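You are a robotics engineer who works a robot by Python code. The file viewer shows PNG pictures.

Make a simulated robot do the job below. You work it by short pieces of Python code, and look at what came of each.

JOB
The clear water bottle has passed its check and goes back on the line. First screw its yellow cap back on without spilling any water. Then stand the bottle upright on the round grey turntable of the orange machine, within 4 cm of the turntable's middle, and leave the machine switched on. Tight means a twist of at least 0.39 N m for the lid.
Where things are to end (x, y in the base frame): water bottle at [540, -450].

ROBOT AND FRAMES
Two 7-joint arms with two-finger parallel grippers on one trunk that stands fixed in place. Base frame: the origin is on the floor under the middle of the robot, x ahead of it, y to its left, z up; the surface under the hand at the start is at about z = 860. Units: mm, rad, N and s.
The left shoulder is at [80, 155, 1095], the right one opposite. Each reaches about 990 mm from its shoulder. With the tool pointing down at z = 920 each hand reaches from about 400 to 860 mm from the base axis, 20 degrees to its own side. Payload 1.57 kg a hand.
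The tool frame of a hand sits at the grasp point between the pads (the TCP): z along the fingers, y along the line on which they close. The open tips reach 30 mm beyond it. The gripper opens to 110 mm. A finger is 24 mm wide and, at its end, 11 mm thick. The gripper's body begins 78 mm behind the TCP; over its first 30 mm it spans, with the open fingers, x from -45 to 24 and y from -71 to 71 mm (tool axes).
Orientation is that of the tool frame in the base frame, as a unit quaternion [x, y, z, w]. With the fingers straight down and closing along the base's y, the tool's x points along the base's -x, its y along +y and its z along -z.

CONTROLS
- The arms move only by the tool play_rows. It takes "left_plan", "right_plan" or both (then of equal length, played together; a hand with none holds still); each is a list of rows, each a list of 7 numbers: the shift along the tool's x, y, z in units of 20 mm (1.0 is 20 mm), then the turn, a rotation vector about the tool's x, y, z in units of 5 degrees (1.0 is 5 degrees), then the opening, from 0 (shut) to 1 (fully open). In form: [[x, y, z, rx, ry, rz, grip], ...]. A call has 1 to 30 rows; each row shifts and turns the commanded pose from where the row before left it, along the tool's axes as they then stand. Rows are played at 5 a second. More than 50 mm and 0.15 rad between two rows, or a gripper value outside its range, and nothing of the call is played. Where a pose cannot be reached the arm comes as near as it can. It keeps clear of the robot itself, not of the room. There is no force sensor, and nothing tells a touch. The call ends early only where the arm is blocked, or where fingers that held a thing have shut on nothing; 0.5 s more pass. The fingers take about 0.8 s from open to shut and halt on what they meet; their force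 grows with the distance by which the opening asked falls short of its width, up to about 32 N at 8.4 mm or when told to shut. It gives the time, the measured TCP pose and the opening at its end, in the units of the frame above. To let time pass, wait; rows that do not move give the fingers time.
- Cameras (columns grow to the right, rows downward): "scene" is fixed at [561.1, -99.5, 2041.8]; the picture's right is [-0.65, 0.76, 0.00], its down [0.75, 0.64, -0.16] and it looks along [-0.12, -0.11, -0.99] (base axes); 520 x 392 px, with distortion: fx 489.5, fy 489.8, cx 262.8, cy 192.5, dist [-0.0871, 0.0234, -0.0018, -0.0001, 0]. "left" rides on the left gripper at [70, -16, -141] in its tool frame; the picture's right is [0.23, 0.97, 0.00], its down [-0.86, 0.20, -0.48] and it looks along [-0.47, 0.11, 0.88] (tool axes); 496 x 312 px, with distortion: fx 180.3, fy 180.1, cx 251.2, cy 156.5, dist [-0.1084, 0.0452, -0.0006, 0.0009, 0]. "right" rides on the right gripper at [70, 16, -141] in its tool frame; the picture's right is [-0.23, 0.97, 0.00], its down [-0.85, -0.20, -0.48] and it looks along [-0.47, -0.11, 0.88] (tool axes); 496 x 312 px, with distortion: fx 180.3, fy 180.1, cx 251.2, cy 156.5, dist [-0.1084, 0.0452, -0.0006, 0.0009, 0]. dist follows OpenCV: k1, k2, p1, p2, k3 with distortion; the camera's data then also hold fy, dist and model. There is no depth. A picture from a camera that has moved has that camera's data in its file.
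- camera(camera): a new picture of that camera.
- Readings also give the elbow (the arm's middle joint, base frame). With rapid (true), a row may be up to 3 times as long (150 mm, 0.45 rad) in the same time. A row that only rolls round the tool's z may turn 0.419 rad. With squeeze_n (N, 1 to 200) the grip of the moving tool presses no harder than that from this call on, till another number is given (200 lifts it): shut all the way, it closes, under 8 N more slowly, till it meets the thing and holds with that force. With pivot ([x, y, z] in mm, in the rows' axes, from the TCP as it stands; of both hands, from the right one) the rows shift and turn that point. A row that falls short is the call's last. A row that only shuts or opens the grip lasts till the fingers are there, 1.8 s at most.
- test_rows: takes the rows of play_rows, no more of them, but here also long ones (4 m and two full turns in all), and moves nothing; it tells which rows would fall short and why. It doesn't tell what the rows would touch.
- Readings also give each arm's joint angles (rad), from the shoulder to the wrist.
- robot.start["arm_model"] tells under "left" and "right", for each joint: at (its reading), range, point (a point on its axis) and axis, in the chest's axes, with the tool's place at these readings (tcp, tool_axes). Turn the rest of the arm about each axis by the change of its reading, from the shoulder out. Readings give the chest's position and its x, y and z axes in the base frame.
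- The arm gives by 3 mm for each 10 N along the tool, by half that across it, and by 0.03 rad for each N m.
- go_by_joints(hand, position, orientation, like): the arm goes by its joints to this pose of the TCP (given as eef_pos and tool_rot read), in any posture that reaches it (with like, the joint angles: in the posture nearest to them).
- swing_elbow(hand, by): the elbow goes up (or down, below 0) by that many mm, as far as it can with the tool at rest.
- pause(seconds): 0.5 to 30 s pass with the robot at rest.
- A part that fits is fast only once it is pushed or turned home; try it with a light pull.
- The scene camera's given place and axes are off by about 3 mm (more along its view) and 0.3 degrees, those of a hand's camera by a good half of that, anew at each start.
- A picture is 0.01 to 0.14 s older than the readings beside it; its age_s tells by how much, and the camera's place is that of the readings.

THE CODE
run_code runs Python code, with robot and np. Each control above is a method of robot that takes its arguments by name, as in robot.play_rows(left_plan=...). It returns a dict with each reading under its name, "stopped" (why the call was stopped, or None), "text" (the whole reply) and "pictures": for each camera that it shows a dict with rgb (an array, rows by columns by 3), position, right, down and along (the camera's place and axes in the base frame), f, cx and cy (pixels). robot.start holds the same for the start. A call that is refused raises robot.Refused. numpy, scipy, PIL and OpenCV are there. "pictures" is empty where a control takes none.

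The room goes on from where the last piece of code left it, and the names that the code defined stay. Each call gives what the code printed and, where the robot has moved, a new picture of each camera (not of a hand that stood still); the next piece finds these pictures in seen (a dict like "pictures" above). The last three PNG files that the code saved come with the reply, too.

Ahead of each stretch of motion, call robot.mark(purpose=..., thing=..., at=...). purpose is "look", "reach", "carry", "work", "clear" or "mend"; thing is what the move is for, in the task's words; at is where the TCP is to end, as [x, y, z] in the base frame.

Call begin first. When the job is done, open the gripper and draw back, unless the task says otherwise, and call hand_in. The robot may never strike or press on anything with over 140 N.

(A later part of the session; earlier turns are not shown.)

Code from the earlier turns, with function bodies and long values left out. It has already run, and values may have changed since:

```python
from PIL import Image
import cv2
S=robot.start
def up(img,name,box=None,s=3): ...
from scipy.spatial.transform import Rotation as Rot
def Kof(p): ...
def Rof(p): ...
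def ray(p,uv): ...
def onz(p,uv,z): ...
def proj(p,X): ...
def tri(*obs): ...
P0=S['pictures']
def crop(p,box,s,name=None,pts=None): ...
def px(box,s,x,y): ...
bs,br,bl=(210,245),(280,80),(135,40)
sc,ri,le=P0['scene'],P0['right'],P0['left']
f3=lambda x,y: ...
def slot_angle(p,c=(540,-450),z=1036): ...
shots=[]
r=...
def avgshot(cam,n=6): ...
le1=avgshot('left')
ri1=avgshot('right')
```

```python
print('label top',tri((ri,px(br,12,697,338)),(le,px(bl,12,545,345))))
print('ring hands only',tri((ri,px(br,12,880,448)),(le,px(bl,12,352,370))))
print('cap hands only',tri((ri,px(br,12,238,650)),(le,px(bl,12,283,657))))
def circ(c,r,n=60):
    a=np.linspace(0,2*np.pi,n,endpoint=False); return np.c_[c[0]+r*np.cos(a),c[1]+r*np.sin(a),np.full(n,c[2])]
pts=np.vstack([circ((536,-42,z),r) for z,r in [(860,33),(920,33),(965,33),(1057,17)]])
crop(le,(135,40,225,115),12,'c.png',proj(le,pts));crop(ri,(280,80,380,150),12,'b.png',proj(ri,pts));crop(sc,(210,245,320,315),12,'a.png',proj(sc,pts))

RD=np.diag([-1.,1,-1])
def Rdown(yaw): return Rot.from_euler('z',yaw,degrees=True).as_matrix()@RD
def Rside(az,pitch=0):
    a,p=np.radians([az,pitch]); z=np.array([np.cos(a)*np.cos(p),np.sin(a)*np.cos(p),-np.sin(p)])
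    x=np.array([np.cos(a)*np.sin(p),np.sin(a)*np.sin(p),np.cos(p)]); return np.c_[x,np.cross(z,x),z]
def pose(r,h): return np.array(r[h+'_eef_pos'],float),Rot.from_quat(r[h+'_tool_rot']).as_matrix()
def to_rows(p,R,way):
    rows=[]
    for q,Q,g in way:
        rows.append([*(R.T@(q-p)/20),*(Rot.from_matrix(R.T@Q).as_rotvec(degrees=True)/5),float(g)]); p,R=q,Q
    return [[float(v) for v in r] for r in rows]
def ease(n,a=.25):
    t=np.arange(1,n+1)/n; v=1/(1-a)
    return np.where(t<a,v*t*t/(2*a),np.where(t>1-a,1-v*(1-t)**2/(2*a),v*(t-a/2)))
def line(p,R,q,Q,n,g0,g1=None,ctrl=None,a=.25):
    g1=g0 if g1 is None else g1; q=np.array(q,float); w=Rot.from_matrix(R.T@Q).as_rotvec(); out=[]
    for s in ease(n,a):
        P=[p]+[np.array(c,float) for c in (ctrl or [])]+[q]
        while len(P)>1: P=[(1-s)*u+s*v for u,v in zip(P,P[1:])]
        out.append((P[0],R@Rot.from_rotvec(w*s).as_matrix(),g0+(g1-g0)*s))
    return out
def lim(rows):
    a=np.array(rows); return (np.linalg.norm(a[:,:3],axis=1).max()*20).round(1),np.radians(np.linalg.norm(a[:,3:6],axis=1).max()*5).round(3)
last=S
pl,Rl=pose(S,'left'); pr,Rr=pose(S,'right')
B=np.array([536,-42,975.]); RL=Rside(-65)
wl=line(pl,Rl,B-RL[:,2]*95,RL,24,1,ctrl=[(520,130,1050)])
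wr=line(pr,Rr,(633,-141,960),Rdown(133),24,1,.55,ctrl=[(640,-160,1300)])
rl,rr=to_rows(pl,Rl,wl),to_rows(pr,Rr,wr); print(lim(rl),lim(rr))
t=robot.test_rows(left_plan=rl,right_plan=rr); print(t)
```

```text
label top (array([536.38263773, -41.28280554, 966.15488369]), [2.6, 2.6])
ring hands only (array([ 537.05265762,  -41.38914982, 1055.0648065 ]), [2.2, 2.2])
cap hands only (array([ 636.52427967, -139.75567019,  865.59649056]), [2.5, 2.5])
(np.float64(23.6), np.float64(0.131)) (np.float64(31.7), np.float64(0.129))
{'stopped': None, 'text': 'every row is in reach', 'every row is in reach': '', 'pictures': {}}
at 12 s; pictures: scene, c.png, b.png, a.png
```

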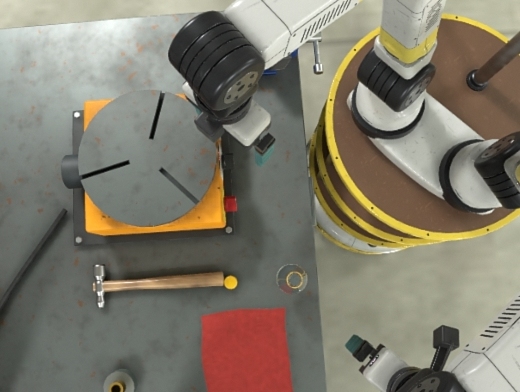

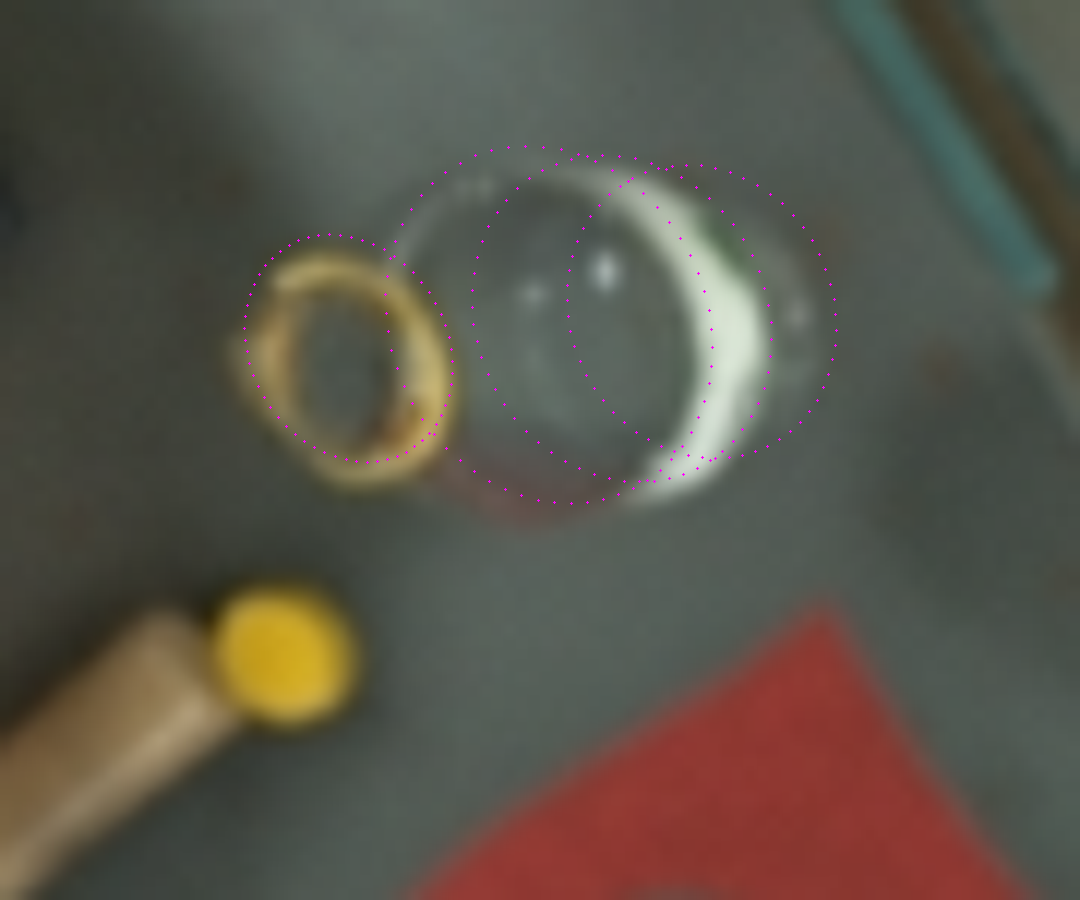

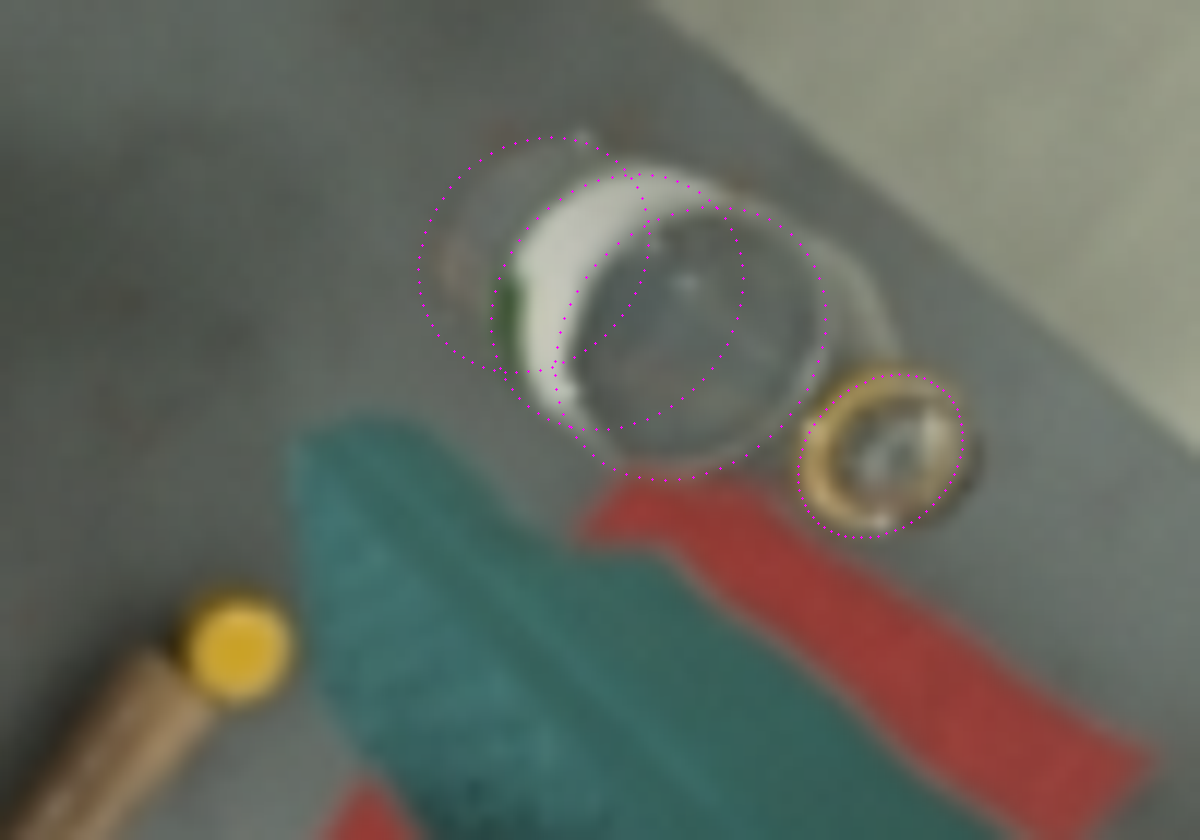

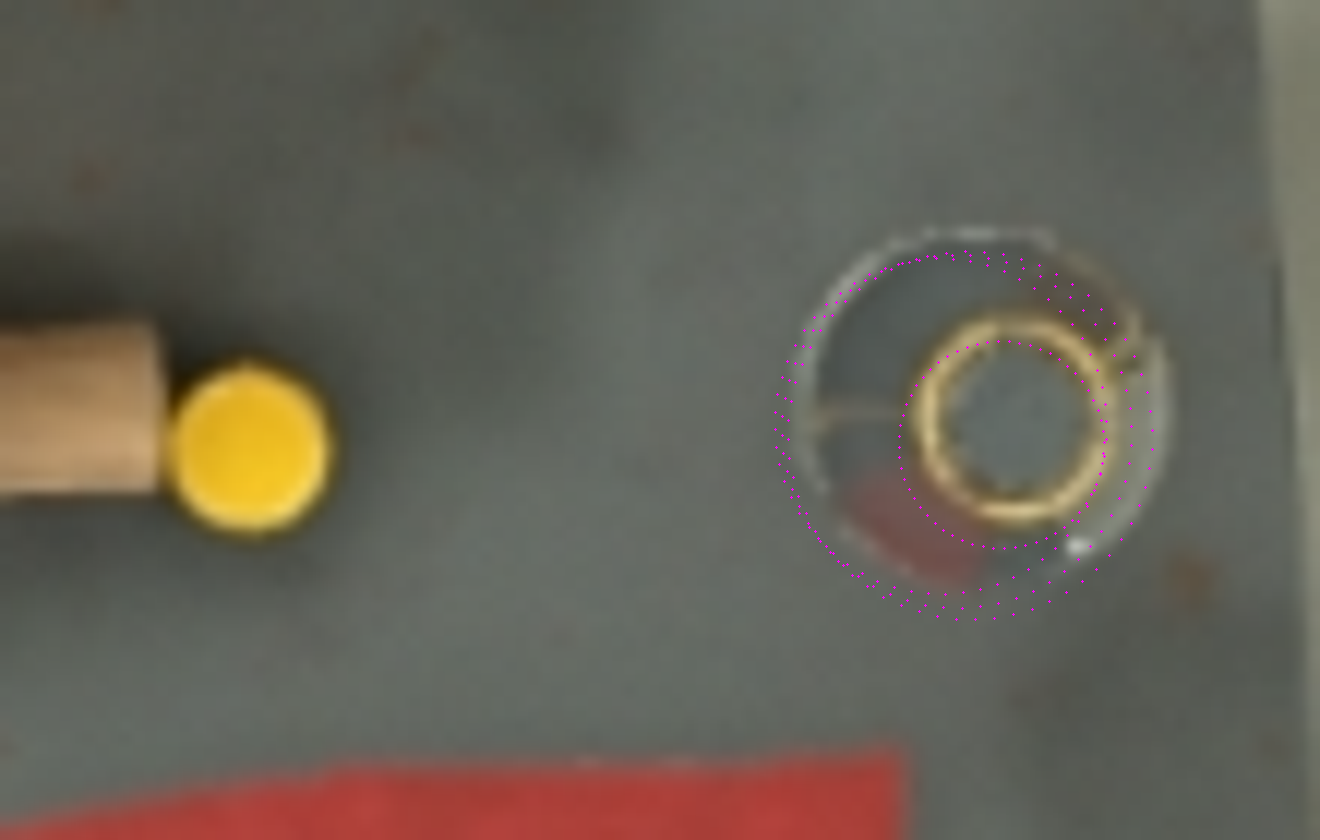

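```python
def T(**k):
    try: return robot.test_rows(**k)['text']
    except Exception as e: return 'REFUSED '+str(e)
wayL=wl[5::6]+[(B,RL,1),(B+[0,0,210],RL,1),(np.array([540,-450,1185.]),RL,1),(np.array([540,-450,1150.]),RL,1),(np.array([540,-450,1150.])-RL[:,2]*150,RL,1)]
print(T(left_plan=to_rows(pl,Rl,wayL)))
N=np.array([536,-42,1095.])
for y0 in (170,180,190,200):
    wayR=wr[5::6]+[(np.array([633,-141,893.]),Rdown(133),.5),(np.array([633,-141,1120.]),Rdown(160),.5),(N+[0,0,25],Rdown(y0),.5),(N,Rdown(y0),.5)]+[(N,Rdown(y),.5) for y in (90,0,-90,-120,-130,-140,-150,-160)]
    print(y0,T(right_plan=to_rows(pr,Rr,wayR)))
```

```text
every row is in reach
170 every row is in reach
180 every row is in reach
190 every row is in reach
200 every row is in reach
at 15 s; pictures: scene
```

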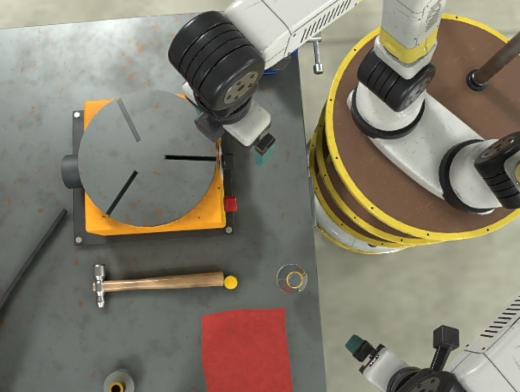

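```python
cmd={'left':(pl,Rl),'right':(pr,Rr)}
log=[]
def play(left=None,right=None,**kw):
    global last
    k={}
    for h,w in (('left',left),('right',right)):
        if w is not None: k[h+'_plan']=to_rows(*cmd[h],w)
    r=robot.play_rows(**k,**kw); last=r; log.append(r)
    print('t',r['time'],'stopped',r['stopped'])
    for h,w in (('left',left),('right',right)):
        if w is not None: cmd[h]=(w[-1][0],w[-1][1])
        p,R=pose(r,h)
        print(h,p,'err',(p-cmd[h][0]).round(1),'rot err(deg)',Rot.from_matrix(R@cmd[h][1].T).as_rotvec(degrees=True).round(2),'gap',r[h+'_finger_gap'],'q',r[h+'_joint angles'],'elbow',r[h+'_elbow'])
    if r['stopped']: print(r['text'])
    return r
robot.mark(purpose='reach',thing='yellow cap (right hand) and water bottle (left hand)',at=[633,-141,893])
r=play(wl,wr)
print(r['pictures'].keys())
```

```text
t 21.6 stopped None
left [493.3  44.9 975.8] err [-2.6  0.8  0.8] rot err(deg) [ 0.21 -0.13 -0.11] gap 110.1 q [0.429, 0.787, 0.038, 2.384, 1.614, 1.4, -0.103] elbow [356.3, 318.3, 1323.4]
right [ 633.6 -140.   959.9] err [ 0.6  1.  -0.1] rot err(deg) [ 0.27 -0.24 -0.18] gap 60.0 q [0.164, 0.634, 0.316, 1.651, -0.431, 0.937, -1.957] elbow [337.6, -228.3, 1380.4]
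dict_keys([])
at 22 s; pictures: scene, right, left
```

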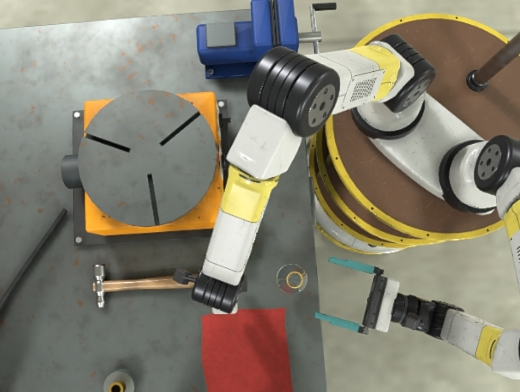

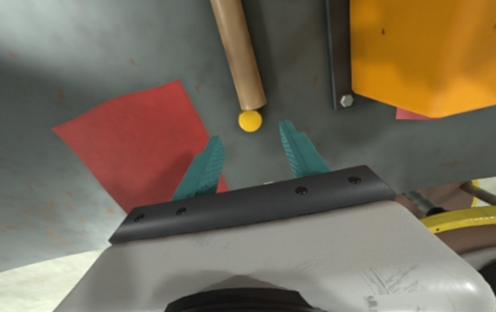

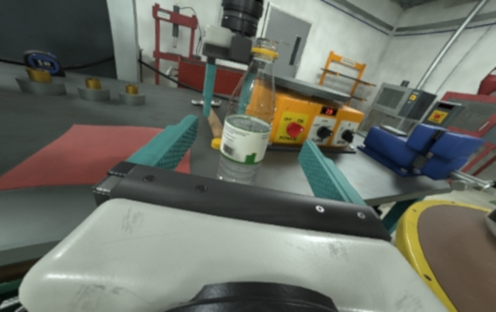

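```python
le2=avgshot('left',4); ri2=avgshot('right',4); sc2=avgshot('scene',1)
print(le2['position'],ri2['position'],seen['left']['position'],seen['right']['position'])
crop(le2,(180,20,380,200),6,'a.png');crop(ri2,(205,85,305,155),12,'b.png');crop(le2,(240,28,290,72),20,'c.png')
```

```text
[ 449.2  179.7 1044.7] [ 666.4 -200.4 1101.5] [ 449.3  179.8 1044.8] [ 666.7 -200.8 1101.2]
at 25 s; pictures: a.png, b.png, c.png
```

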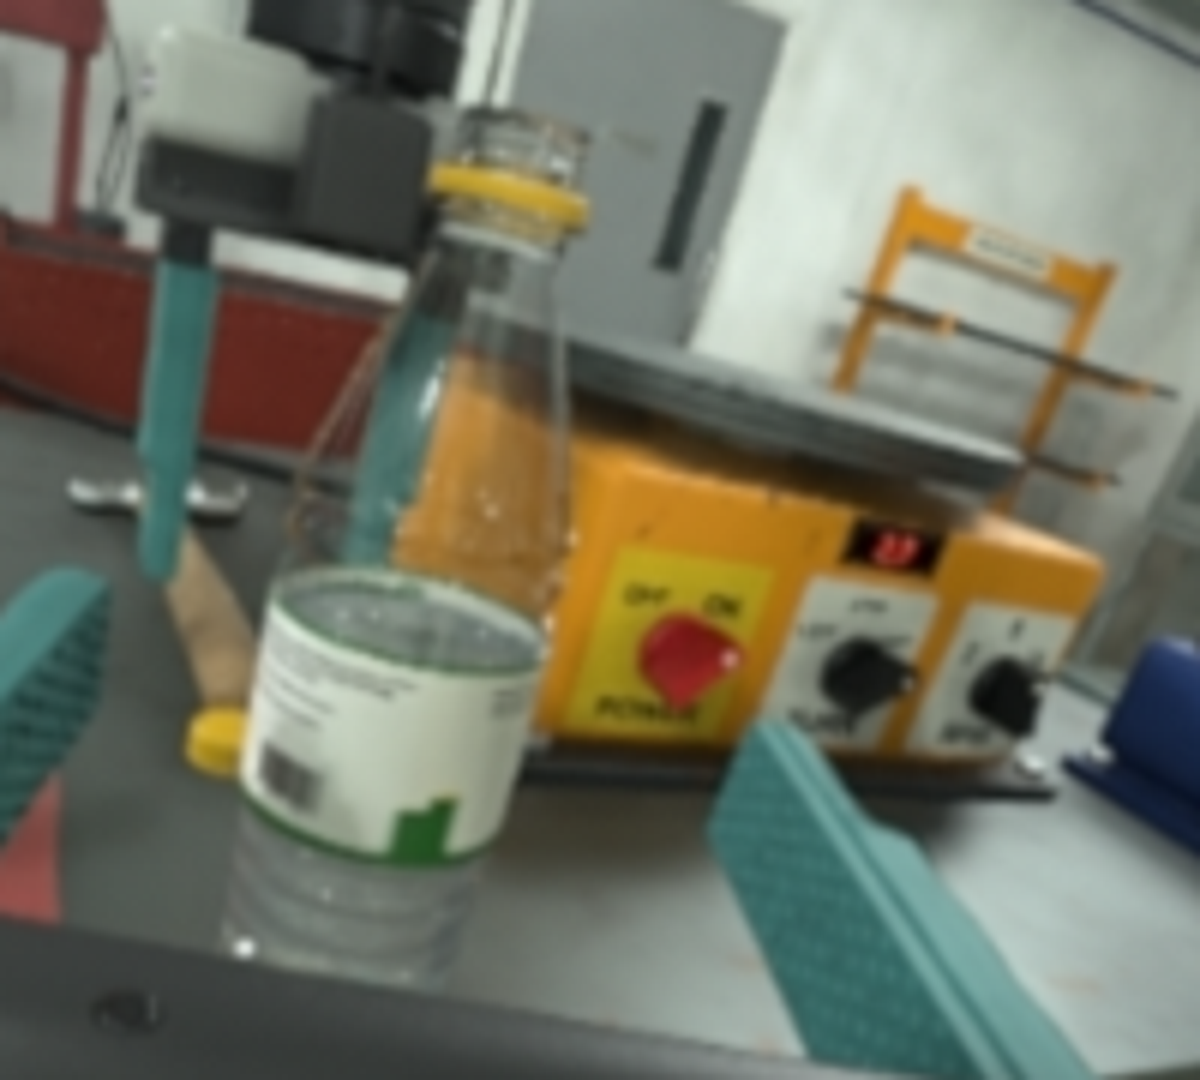

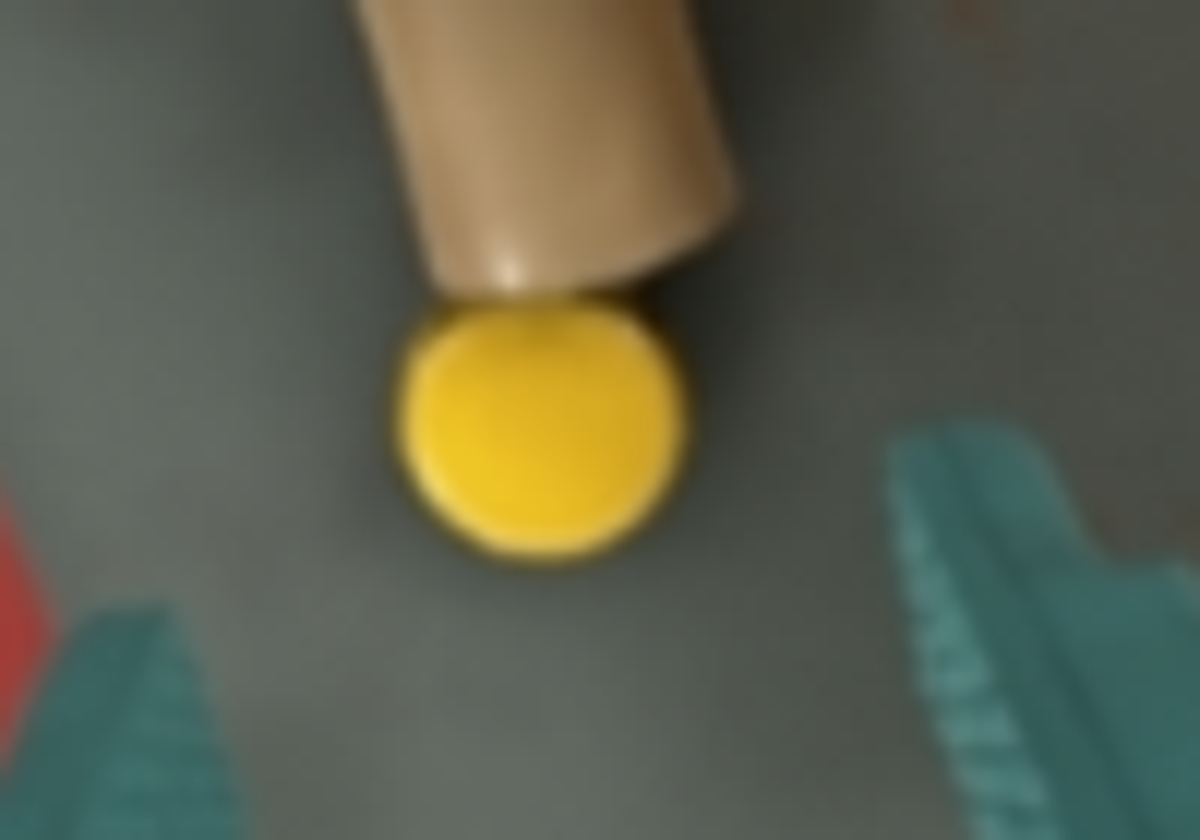

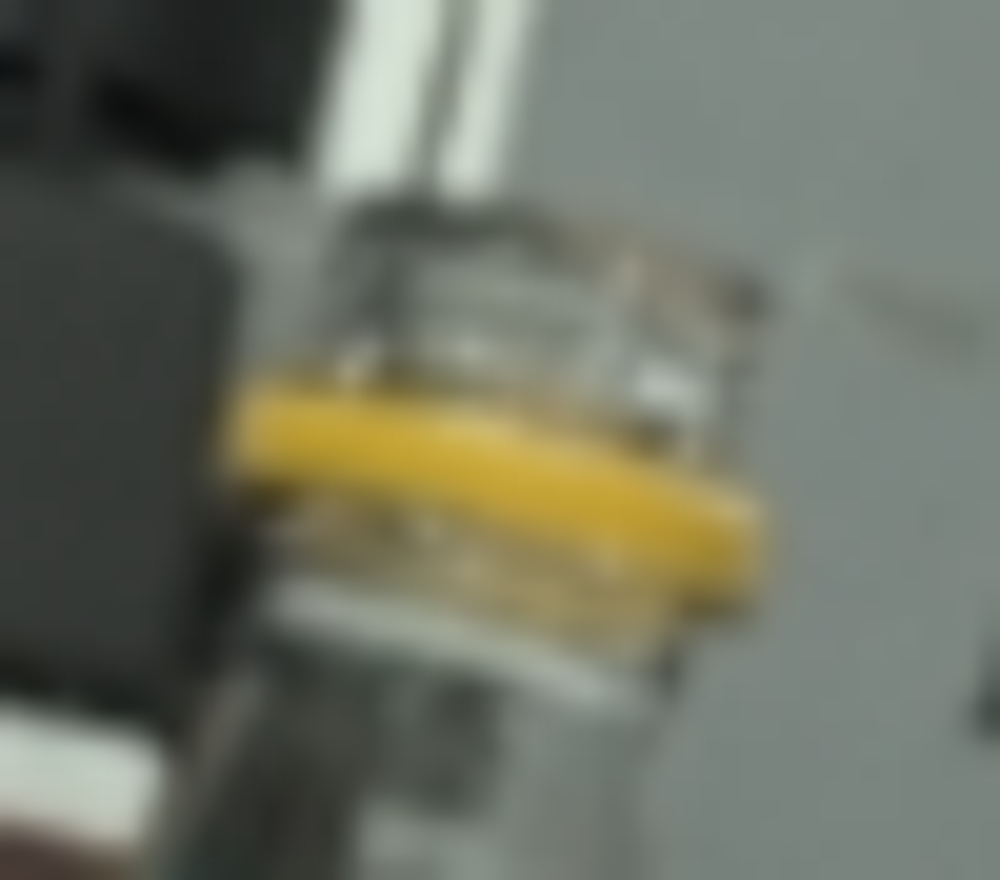

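```python
def patch(p,X,h=10,s=12):
    uv=proj(p,X)[0]; x0,y0=int(round(uv[0]))-h,int(round(uv[1]))-h
    a=crop(p,(x0,y0,x0+2*h,y0+2*h),s,None,[uv]); return a,(x0,y0)
LM={'bolt':(543,-226,876),'c1':(591,-5,862),'c2':onz(sc,f3(605,947),862)+[4,0,0],'bolt3':onz(ri,f3(562,190),876)}
cams=[('sc',sc2),('ri',ri1),('le',le1),('ri2',ri2),('le2',le2)]
rowsI=[];org={}
for n,X in LM.items():
    rr_=[]
    for cn,p in cams:
        try: a,o=patch(p,X)
        except Exception as e: a,o=np.zeros((240,240,3),np.uint8),None
        rr_.append(a); org[n,cn]=o
    rowsI.append(np.hstack(rr_))
Image.fromarray(np.vstack(rowsI)).save('a.png'); print(org)
def rect(p,o,u,v,ur,vr,s,name=None,grid=10):
    U,V=np.meshgrid(np.arange(ur[0],ur[1],1/s),np.arange(vr[1],vr[0],-1/s))
    X=np.array(o,float)+U.reshape(-1,1)*np.array(u)+V.reshape(-1,1)*np.array(v)
    c=(X-p['position'])@Rof(p); x,y=c[:,0]/c[:,2],c[:,1]/c[:,2]; k1,k2,p1,p2,k3=p['dist']; r2=x*x+y*y; d=1+k1*r2+k2*r2*r2
    mx=(x*d+2*p1*x*y+p2*(r2+2*x*x))*p['f']+p['cx']; my=(y*d+p1*(r2+2*y*y)+2*p2*x*y)*p['fy']+p['cy']
    a=cv2.remap(p['rgb'],mx.reshape(U.shape).astype(np.float32),my.reshape(U.shape).astype(np.float32),cv2.INTER_CUBIC)
    if grid:
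        gu=range(int(np.ceil(ur[0]/grid))*grid,int(ur[1])+1,grid); gv=range(int(np.ceil(vr[0]/grid))*grid,int(vr[1])+1,grid)
        for i in gu:
            cv2.putText(a,str(i),(int((i-ur[0])*s)-10,14),0,.45,(255,0,255),1)
            for j in gv: cv2.drawMarker(a,(int((i-ur[0])*s),int((vr[1]-j)*s)),(255,0,255),0,6,1)
        for j in gv: cv2.putText(a,str(j),(0,int((vr[1]-j)*s)+4),0,.45,(255,0,255),1)
    if name: Image.fromarray(a).save(name)
    return a
def side(p,c,ur,vr,s,name=None,grid=10):
    d=np.array([c[0],c[1]])-p['position'][:2]; d/=np.linalg.norm(d); u=np.array([d[1],-d[0],0]); print('u',u.round(3))
    return rect(p,(c[0],c[1],0),u,(0,0,1),ur,vr,s,name,grid)
side(le2,(535,-42),(-70,70),(850,1090),5,'b.png')
a=rect(ri2,(0,0,874),(1,0,0),(0,1,0),(600,670),(-175,-105),10)
b=side(le2,(633,-140),(-35,35),(835,905),10)
Image.fromarray(np.hstack([a,b])).save('c.png')
```

```text
{('bolt', 'sc'): (218, 221), ('bolt', 'ri'): (262, 106), ('bolt', 'le'): (117, 44), ('bolt', 'ri2'): (338, 87), ('bolt', 'le2'): (260, 133), ('c1', 'sc'): (275, 298), ('c1', 'ri'): (325, 104), ('c1', 'le'): (193, 78), ('c1', 'ri2'): (223, 185), ('c1', 'le2'): (184, 170), ('c2', 'sc'): (190, 307), ('c2', 'ri'): (291, 148), ('c2', 'le'): (148, 113), ('c2', 'ri2'): (170, 65), ('c2', 'le2'): (175, 119), ('bolt3', 'sc'): (210, 96), ('bolt3', 'ri'): (177, 53), ('bolt3', 'le'): (-129, -230), ('bolt3', 'ri2'): (1163, -168), ('bolt3', 'le2'): (343, 138)}
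u [-0.933 -0.361  0.   ]
u [-0.867 -0.498  0.   ]
at 25 s; pictures: a.png, b.png, c.png
```

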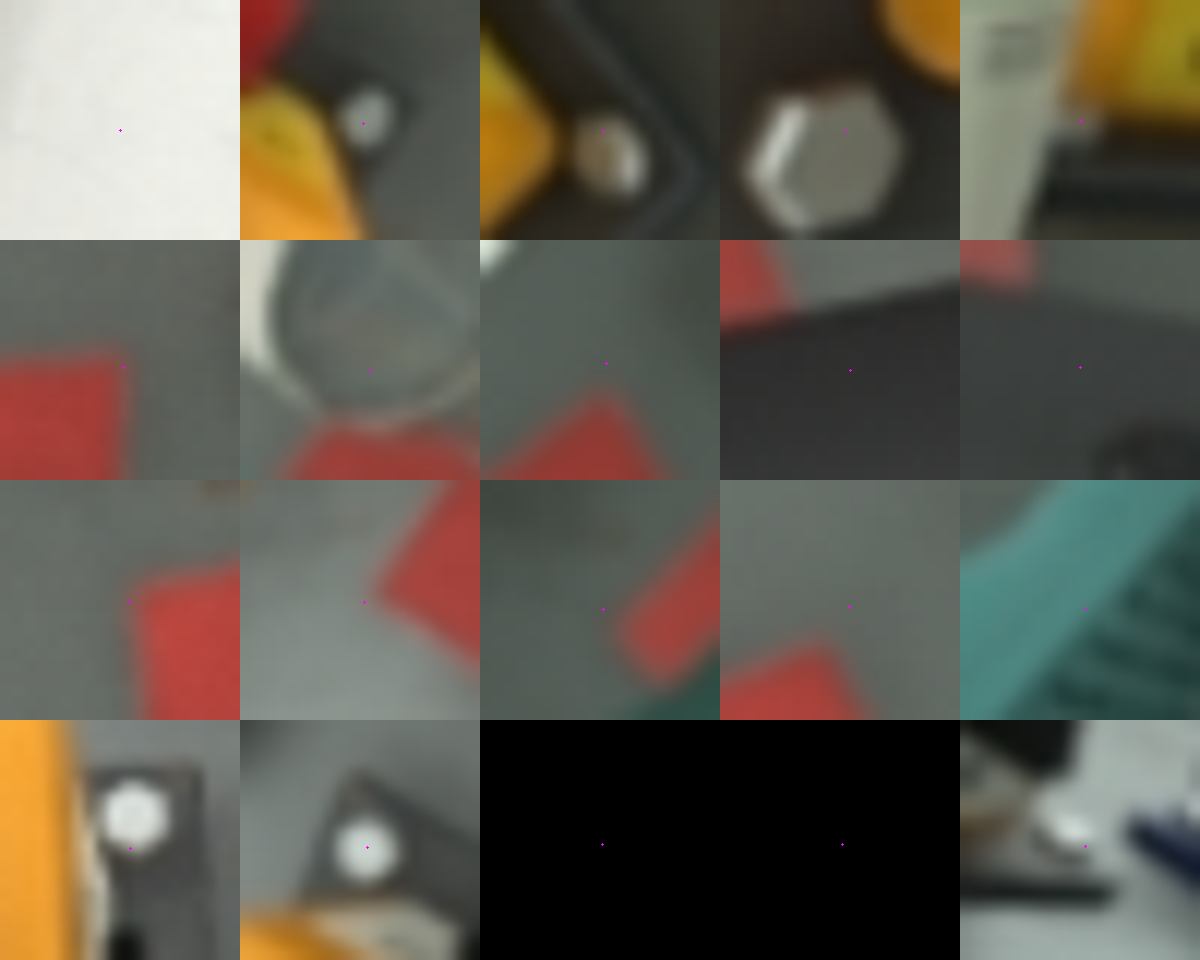

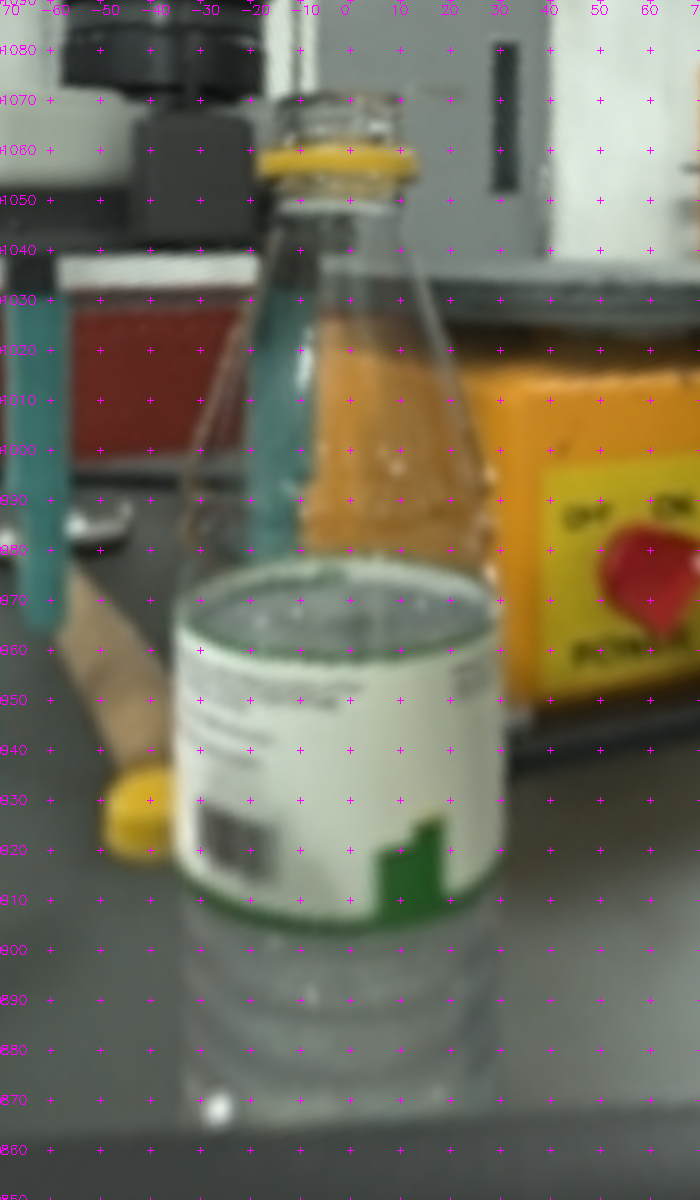

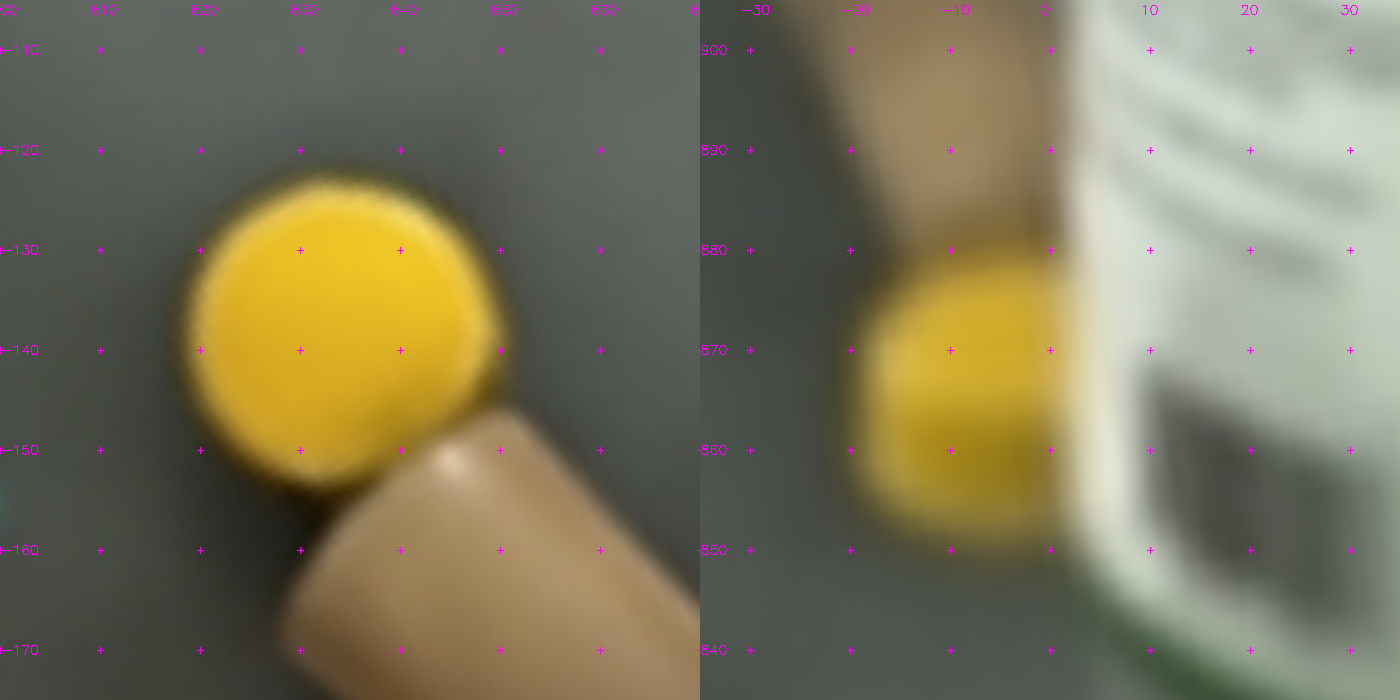

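```python
from scipy.optimize import least_squares
def pp(n,cn,x,y):
    return px(org[n,cn],12,x%240,y%240)
V={'sc':(sc,'s'),'ri':(ri1,'r'),'le':(le1,'l'),'ri2':(ri2,'r'),'le2':(le2,'l')}
OBS=[('bolt','sc',f3(686,690)),('bolt','ri',pp('bolt','ri',366,119)),('bolt','le',pp('bolt','le',602,155)),('bolt','ri2',pp('bolt','ri2',838,158)),
('c1','sc',pp('c1','sc',126,349)),('c1','le',pp('c1','le',608,391)),
('c2','sc',pp('c2','sc',130,582)),('c2','ri',pp('c2','ri',374,592)),('c2','le',pp('c2','le',612,632)),('c2','ri2',pp('c2','ri2',828,641)),
('bolt3','sc',pp('bolt3','sc',134,816)),('bolt3','ri',pp('bolt3','ri',366,850)),('bolt3','le2',pp('bolt3','le2',1066,824)),
('cap','sc',px(bs,12,250,450)),('cap','ri',px(br,12,241,653)),('cap','le',px(bl,12,277,662)),('cap','ri2',proj(ri2,(634.2,-138.3,874))[0]),('cap','le2',proj(le2,np.array([633,-140,871])-3.2*np.array([-.867,-.498,0]))[0]),
('ring','sc',px(bs,12,1015,418)),('ring','ri',px(br,12,880,448)),('ring','le',px(bl,12,352,373)),('ring','le2',proj(le2,np.array([535,-42,1056.7])-2.4*np.array([-.933,-.361,0]))[0]),
('bolt2','sc',f3(236,719)),('bolt2','le',f3(171,370))]
def corr(p,d):
    q=dict(p); R=Rof(p); q['position']=p['position']+R@d[:3]; R=R@Rot.from_rotvec(np.radians(d[3:6])).as_matrix()
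    q['right'],q['down'],q['along']=R.T; return q
def BA():
    names=sorted({o[0] for o in OBS}); vs=list(V)
    X0=np.array([tri(*[(V[v][0],uv) for n,v,uv in OBS if n==m])[0] for m in names])
    def unpack(x):
        D=dict(zip('srl',x[:18].reshape(3,6))); E=dict(zip(vs,x[18:18+6*len(vs)].reshape(-1,6))); return D,E,dict(zip(names,x[18+6*len(vs):].reshape(-1,3)))
    def f(x):
        D,E,X=unpack(x); C={v:corr(V[v][0],D[V[v][1]]+E[v]) for v in vs}
        res=[(proj(C[v],X[n])[0]-uv)/.4 for n,v,uv in OBS]
        res+=[D['s']/[3,3,5,.3,.3,.3],D['r']/[1.6,1.6,1.6,.17,.17,.17],D['l']/[1.6,1.6,1.6,.17,.17,.17]]+[E[v]/[.7,.7,.7,.08,.08,.08] for v in vs]
        return np.concatenate(res)
    s=least_squares(f,np.r_[np.zeros(18+6*len(vs)),X0.ravel()]); D,E,X=unpack(s.x)
    print('cost',s.cost,'max px',np.abs(s.fun[:2*len(OBS)]).max()*.4)
    for d in (D,E,X):
        for k in d: print(k,d[k].round(2))
    return D,E,X
D,E,X=BA()
le2c=corr(le2,D['l']+E['le2'])
p,R=pose(last,'right'); fc=p-R[:,1]*35 if (R[:,1]@[1,1,0])<0 else p+R[:,1]*35
print(fc)
side(le2c,fc,(-40,40),(915,1010),10,'a.png')
side(le2c,(540,-448),(-170,170),(990,1070),4,'b.png')
```

```text
cost 8.094493541017407 max px 0.49940994054844623
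s [-0.87  1.17  2.71 -0.25 -0.01 -0.32]
r [ 0.06  0.34 -0.9  -0.13  0.08  0.01]
l [ 0.7  -0.78 -1.49  0.13  0.09  0.13]
sc [-0.05  0.06  0.05 -0.02 -0.   -0.02]
ri [ 0.28  0.29 -0.05 -0.04  0.04  0.  ]
le [-0.12 -0.38 -0.16  0.05 -0.03  0.02]
ri2 [-0.27 -0.22 -0.12  0.01 -0.02 -0.  ]
le2 [ 0.26  0.23 -0.12 -0.02  0.05  0.01]
bolt [ 543.7  -223.13  880.56]
bolt2 [ 799.67 -478.    877.81]
bolt3 [ 324.86 -443.66  882.55]
c1 [592.61  -2.66 864.09]
c2 [ 737.48 -139.26  863.54]
cap [ 633.81 -137.88  873.67]
ring [ 535.42  -40.34 1058.68]
[ 659.27176743 -116.21110117  960.12056601]
u [-0.815 -0.58   0.   ]
u [-0.989 -0.145  0.   ]
at 25 s; pictures: a.png, b.png
```

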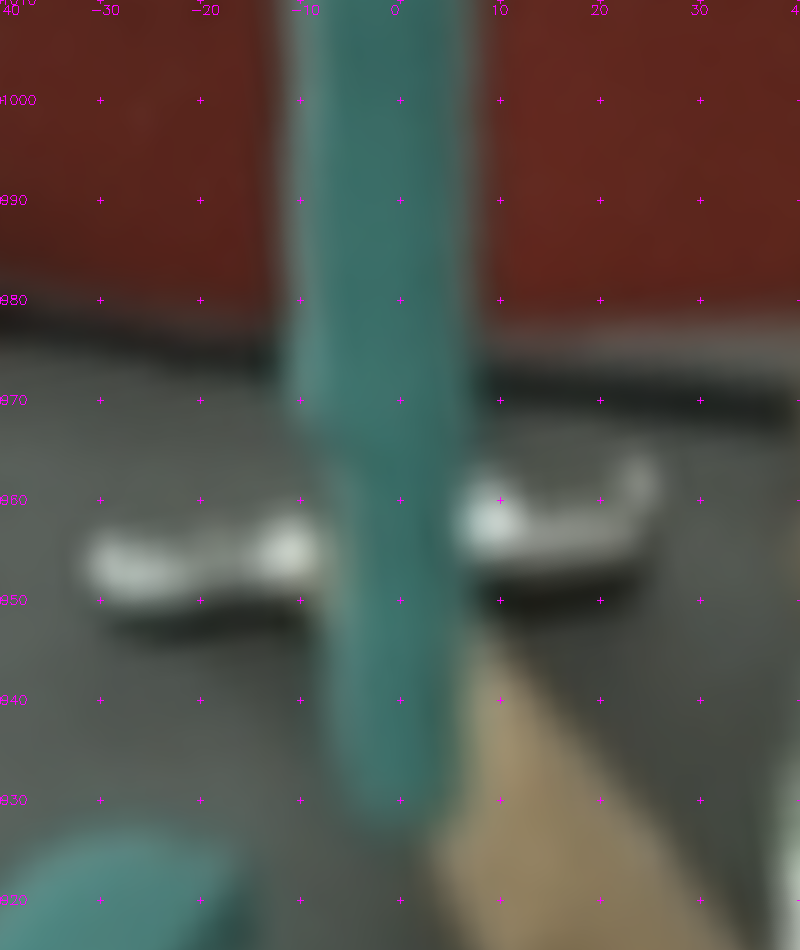

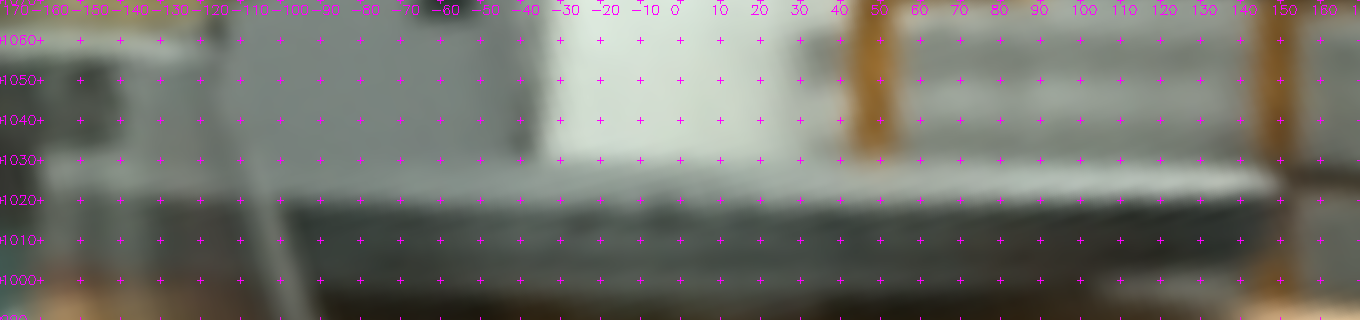

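```python
def rebase(*hs):
    for h in hs: cmd[h]=pose(last,h)
rebase('left','right')
B=np.array([535.6,-40.5,974.]); C=np.array([633.8,-137.9,892.6])
robot.mark(purpose='reach',thing='yellow cap (right hand) and water bottle (left hand)',at=C.tolist())
r=play(line(*cmd['left'],B,RL,9,1,.8),line(*cmd['right'],C,Rdown(133),9,.55,.45))
le3=avgshot('left',3); ri3=avgshot('right',3)
up(le3['rgb'],'a.png',s=3); up(ri3['rgb'],'b.png',(160,60,340,200),s=7)
```

```text
t 27.8 stopped None
left [535.4 -40.9 972. ] err [-0.2 -0.4 -2. ] rot err(deg) [-0.27  0.17 -0.04] gap 88.2 q [0.276, 0.852, 0.166, 2.313, 1.855, 1.314, -0.117] elbow [389.6, 272.4, 1305.8]
right [ 632.2 -139.   895.4] err [-1.6 -1.1  2.8] rot err(deg) [0.15 0.06 0.33] gap 51.0 q [0.157, 0.73, 0.281, 1.688, -0.483, 0.812, -1.923] elbow [367.0, -233.2, 1358.6]
at 29 s; pictures: scene, right, left, a.png, b.png
```

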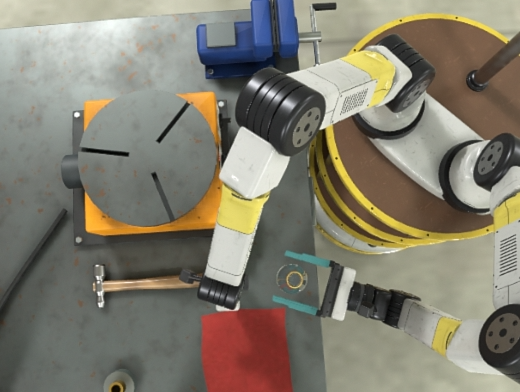

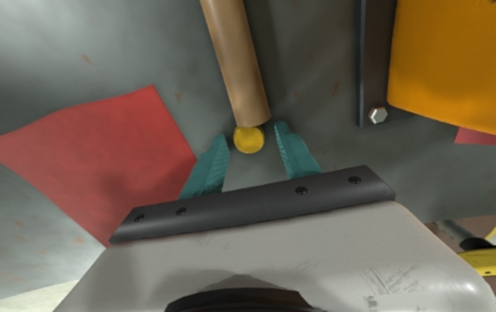

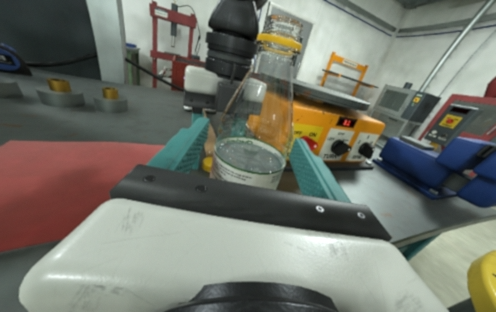

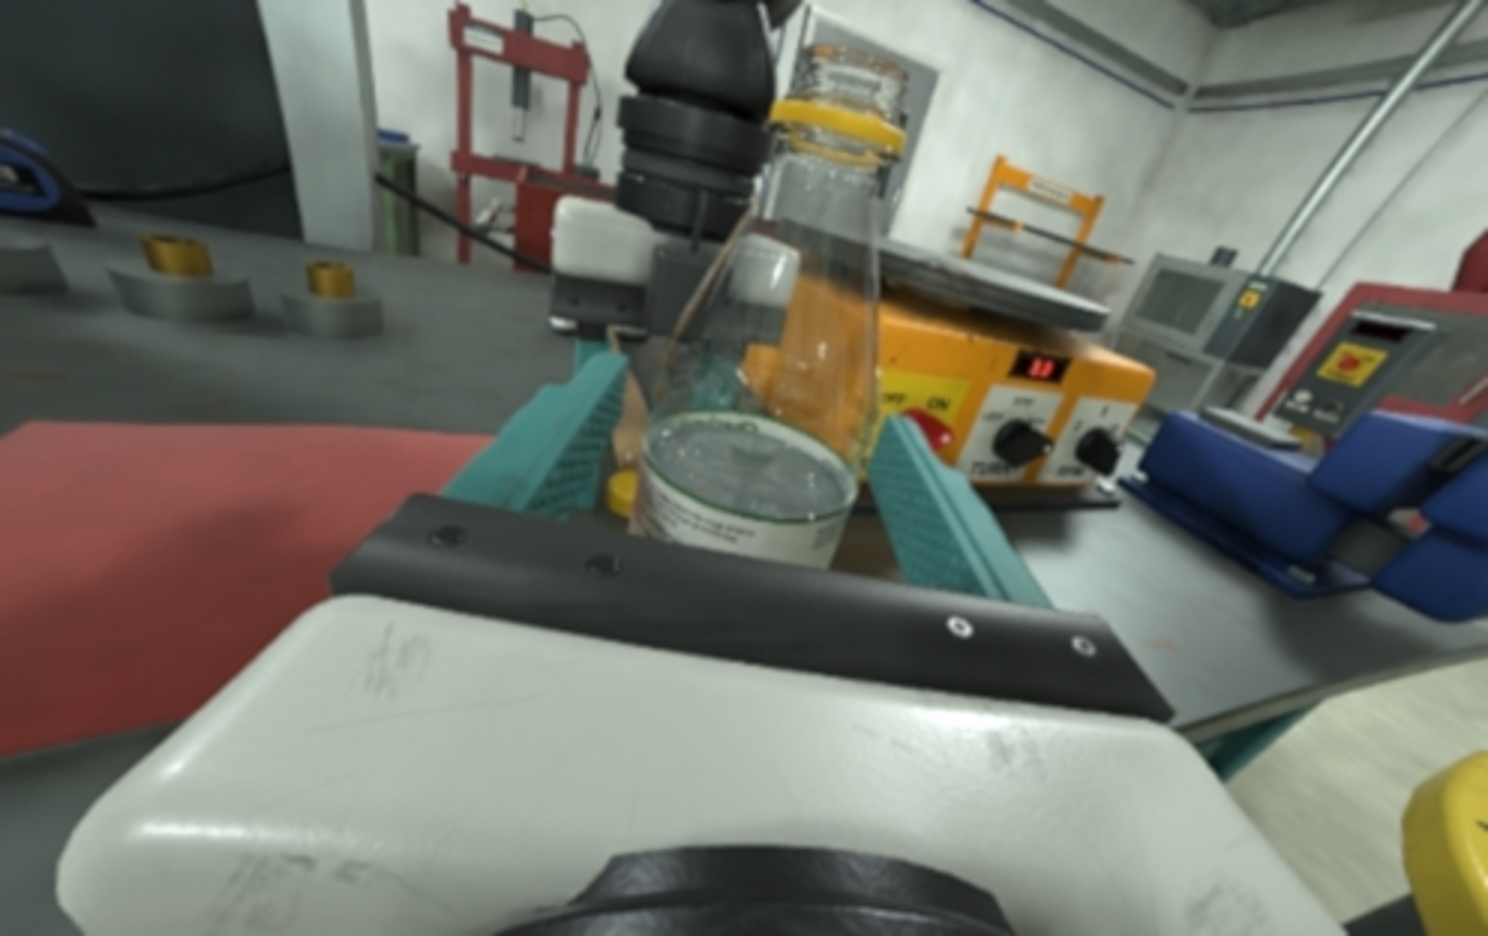

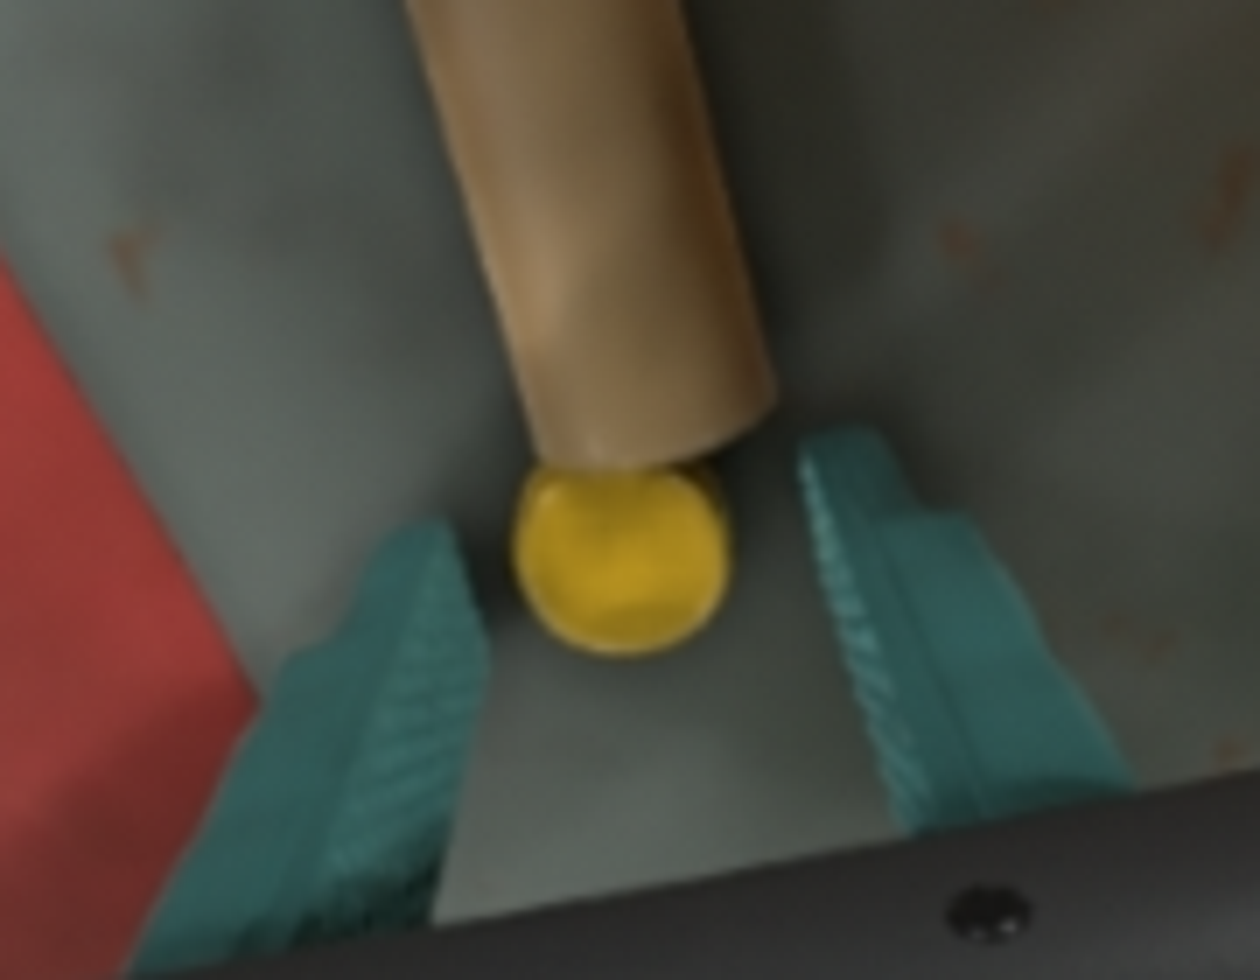

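```python
CAMOFF={}
for h in ('left','right'):
    p,R=pose(S,h); c=S['pictures'][h]; CAMOFF[h]=(R.T@(c['position']-p),R.T@Rof(c)); print(h,CAMOFF[h][0])
def tcp_of(pic,h):
    R=Rof(pic)@CAMOFF[h][1].T; R=Rot.from_matrix(R).as_matrix(); return pic['position']-R@CAMOFF[h][0],R
for pic,h in ((le2,'left'),(ri2,'right'),(le3,'left'),(ri3,'right'),(seen['left'],'left'),(seen['right'],'right')):
    p,R=tcp_of(pic,h); print(h,p.round(1),R[:,2].round(4),R[:,0].round(4))
ri2c=corr(ri2,D['r']); ri3c=corr(ri3,D['r']); le3c=corr(le3,D['l']); scc=corr(sc,D['s']+E['sc']); le1c=corr(le1,D['l']+E['le']); ri1c=corr(ri1,D['r']+E['ri'])
ims=[rect(c,(0,0,861),(1,0,0),(0,1,0),(520,760),(-280,-40),2,grid=20) for c in (scc,ri2c,ri3c,le1c,ri1c,le2c)]
Image.fromarray(np.vstack([np.hstack(ims[:3]),np.hstack(ims[3:])])).save('a.png')
a=rect(ri3c,(0,0,874),(1,0,0),(0,1,0),(600,670),(-175,-105),10)
b=side(le3c,(633.8,-137.9),(-35,35),(835,905),10)
Image.fromarray(np.hstack([a,b])).save('c.png')
side(le3c,B,(-60,60),(930,1090),7,'b.png')
```

```text
left [  69.13186177  -15.86176814 -140.8       ]
right [  71.47885732   17.         -139.35732114]
left [494.1  45.4 975.4] [ 0.4202 -0.9074 -0.0013] [-0.0014 -0.002   1.    ]
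right [ 630.8 -136.3  962.1] [ 0.004   0.0011 -1.    ] [ 0.6804 -0.7328  0.0019]
left [536.8 -39.2 972. ] [ 0.4216 -0.9068  0.0012] [0.0043 0.0034 1.    ]
right [ 630.9 -138.2  896. ] [ 4.0e-04  1.2e-03 -1.0e+00] [ 6.868e-01 -7.269e-01 -6.000e-04]
left [536.8 -39.1 972. ] [ 0.4218 -0.9067  0.0012] [0.0043 0.0034 1.    ]
right [ 630.9 -138.2  896. ] [ 4.0e-04  1.2e-03 -1.0e+00] [ 6.868e-01 -7.269e-01 -6.000e-04]
u [-0.854 -0.52   0.   ]
u [-0.951 -0.308  0.   ]
at 29 s; pictures: a.png, c.png, b.png
```

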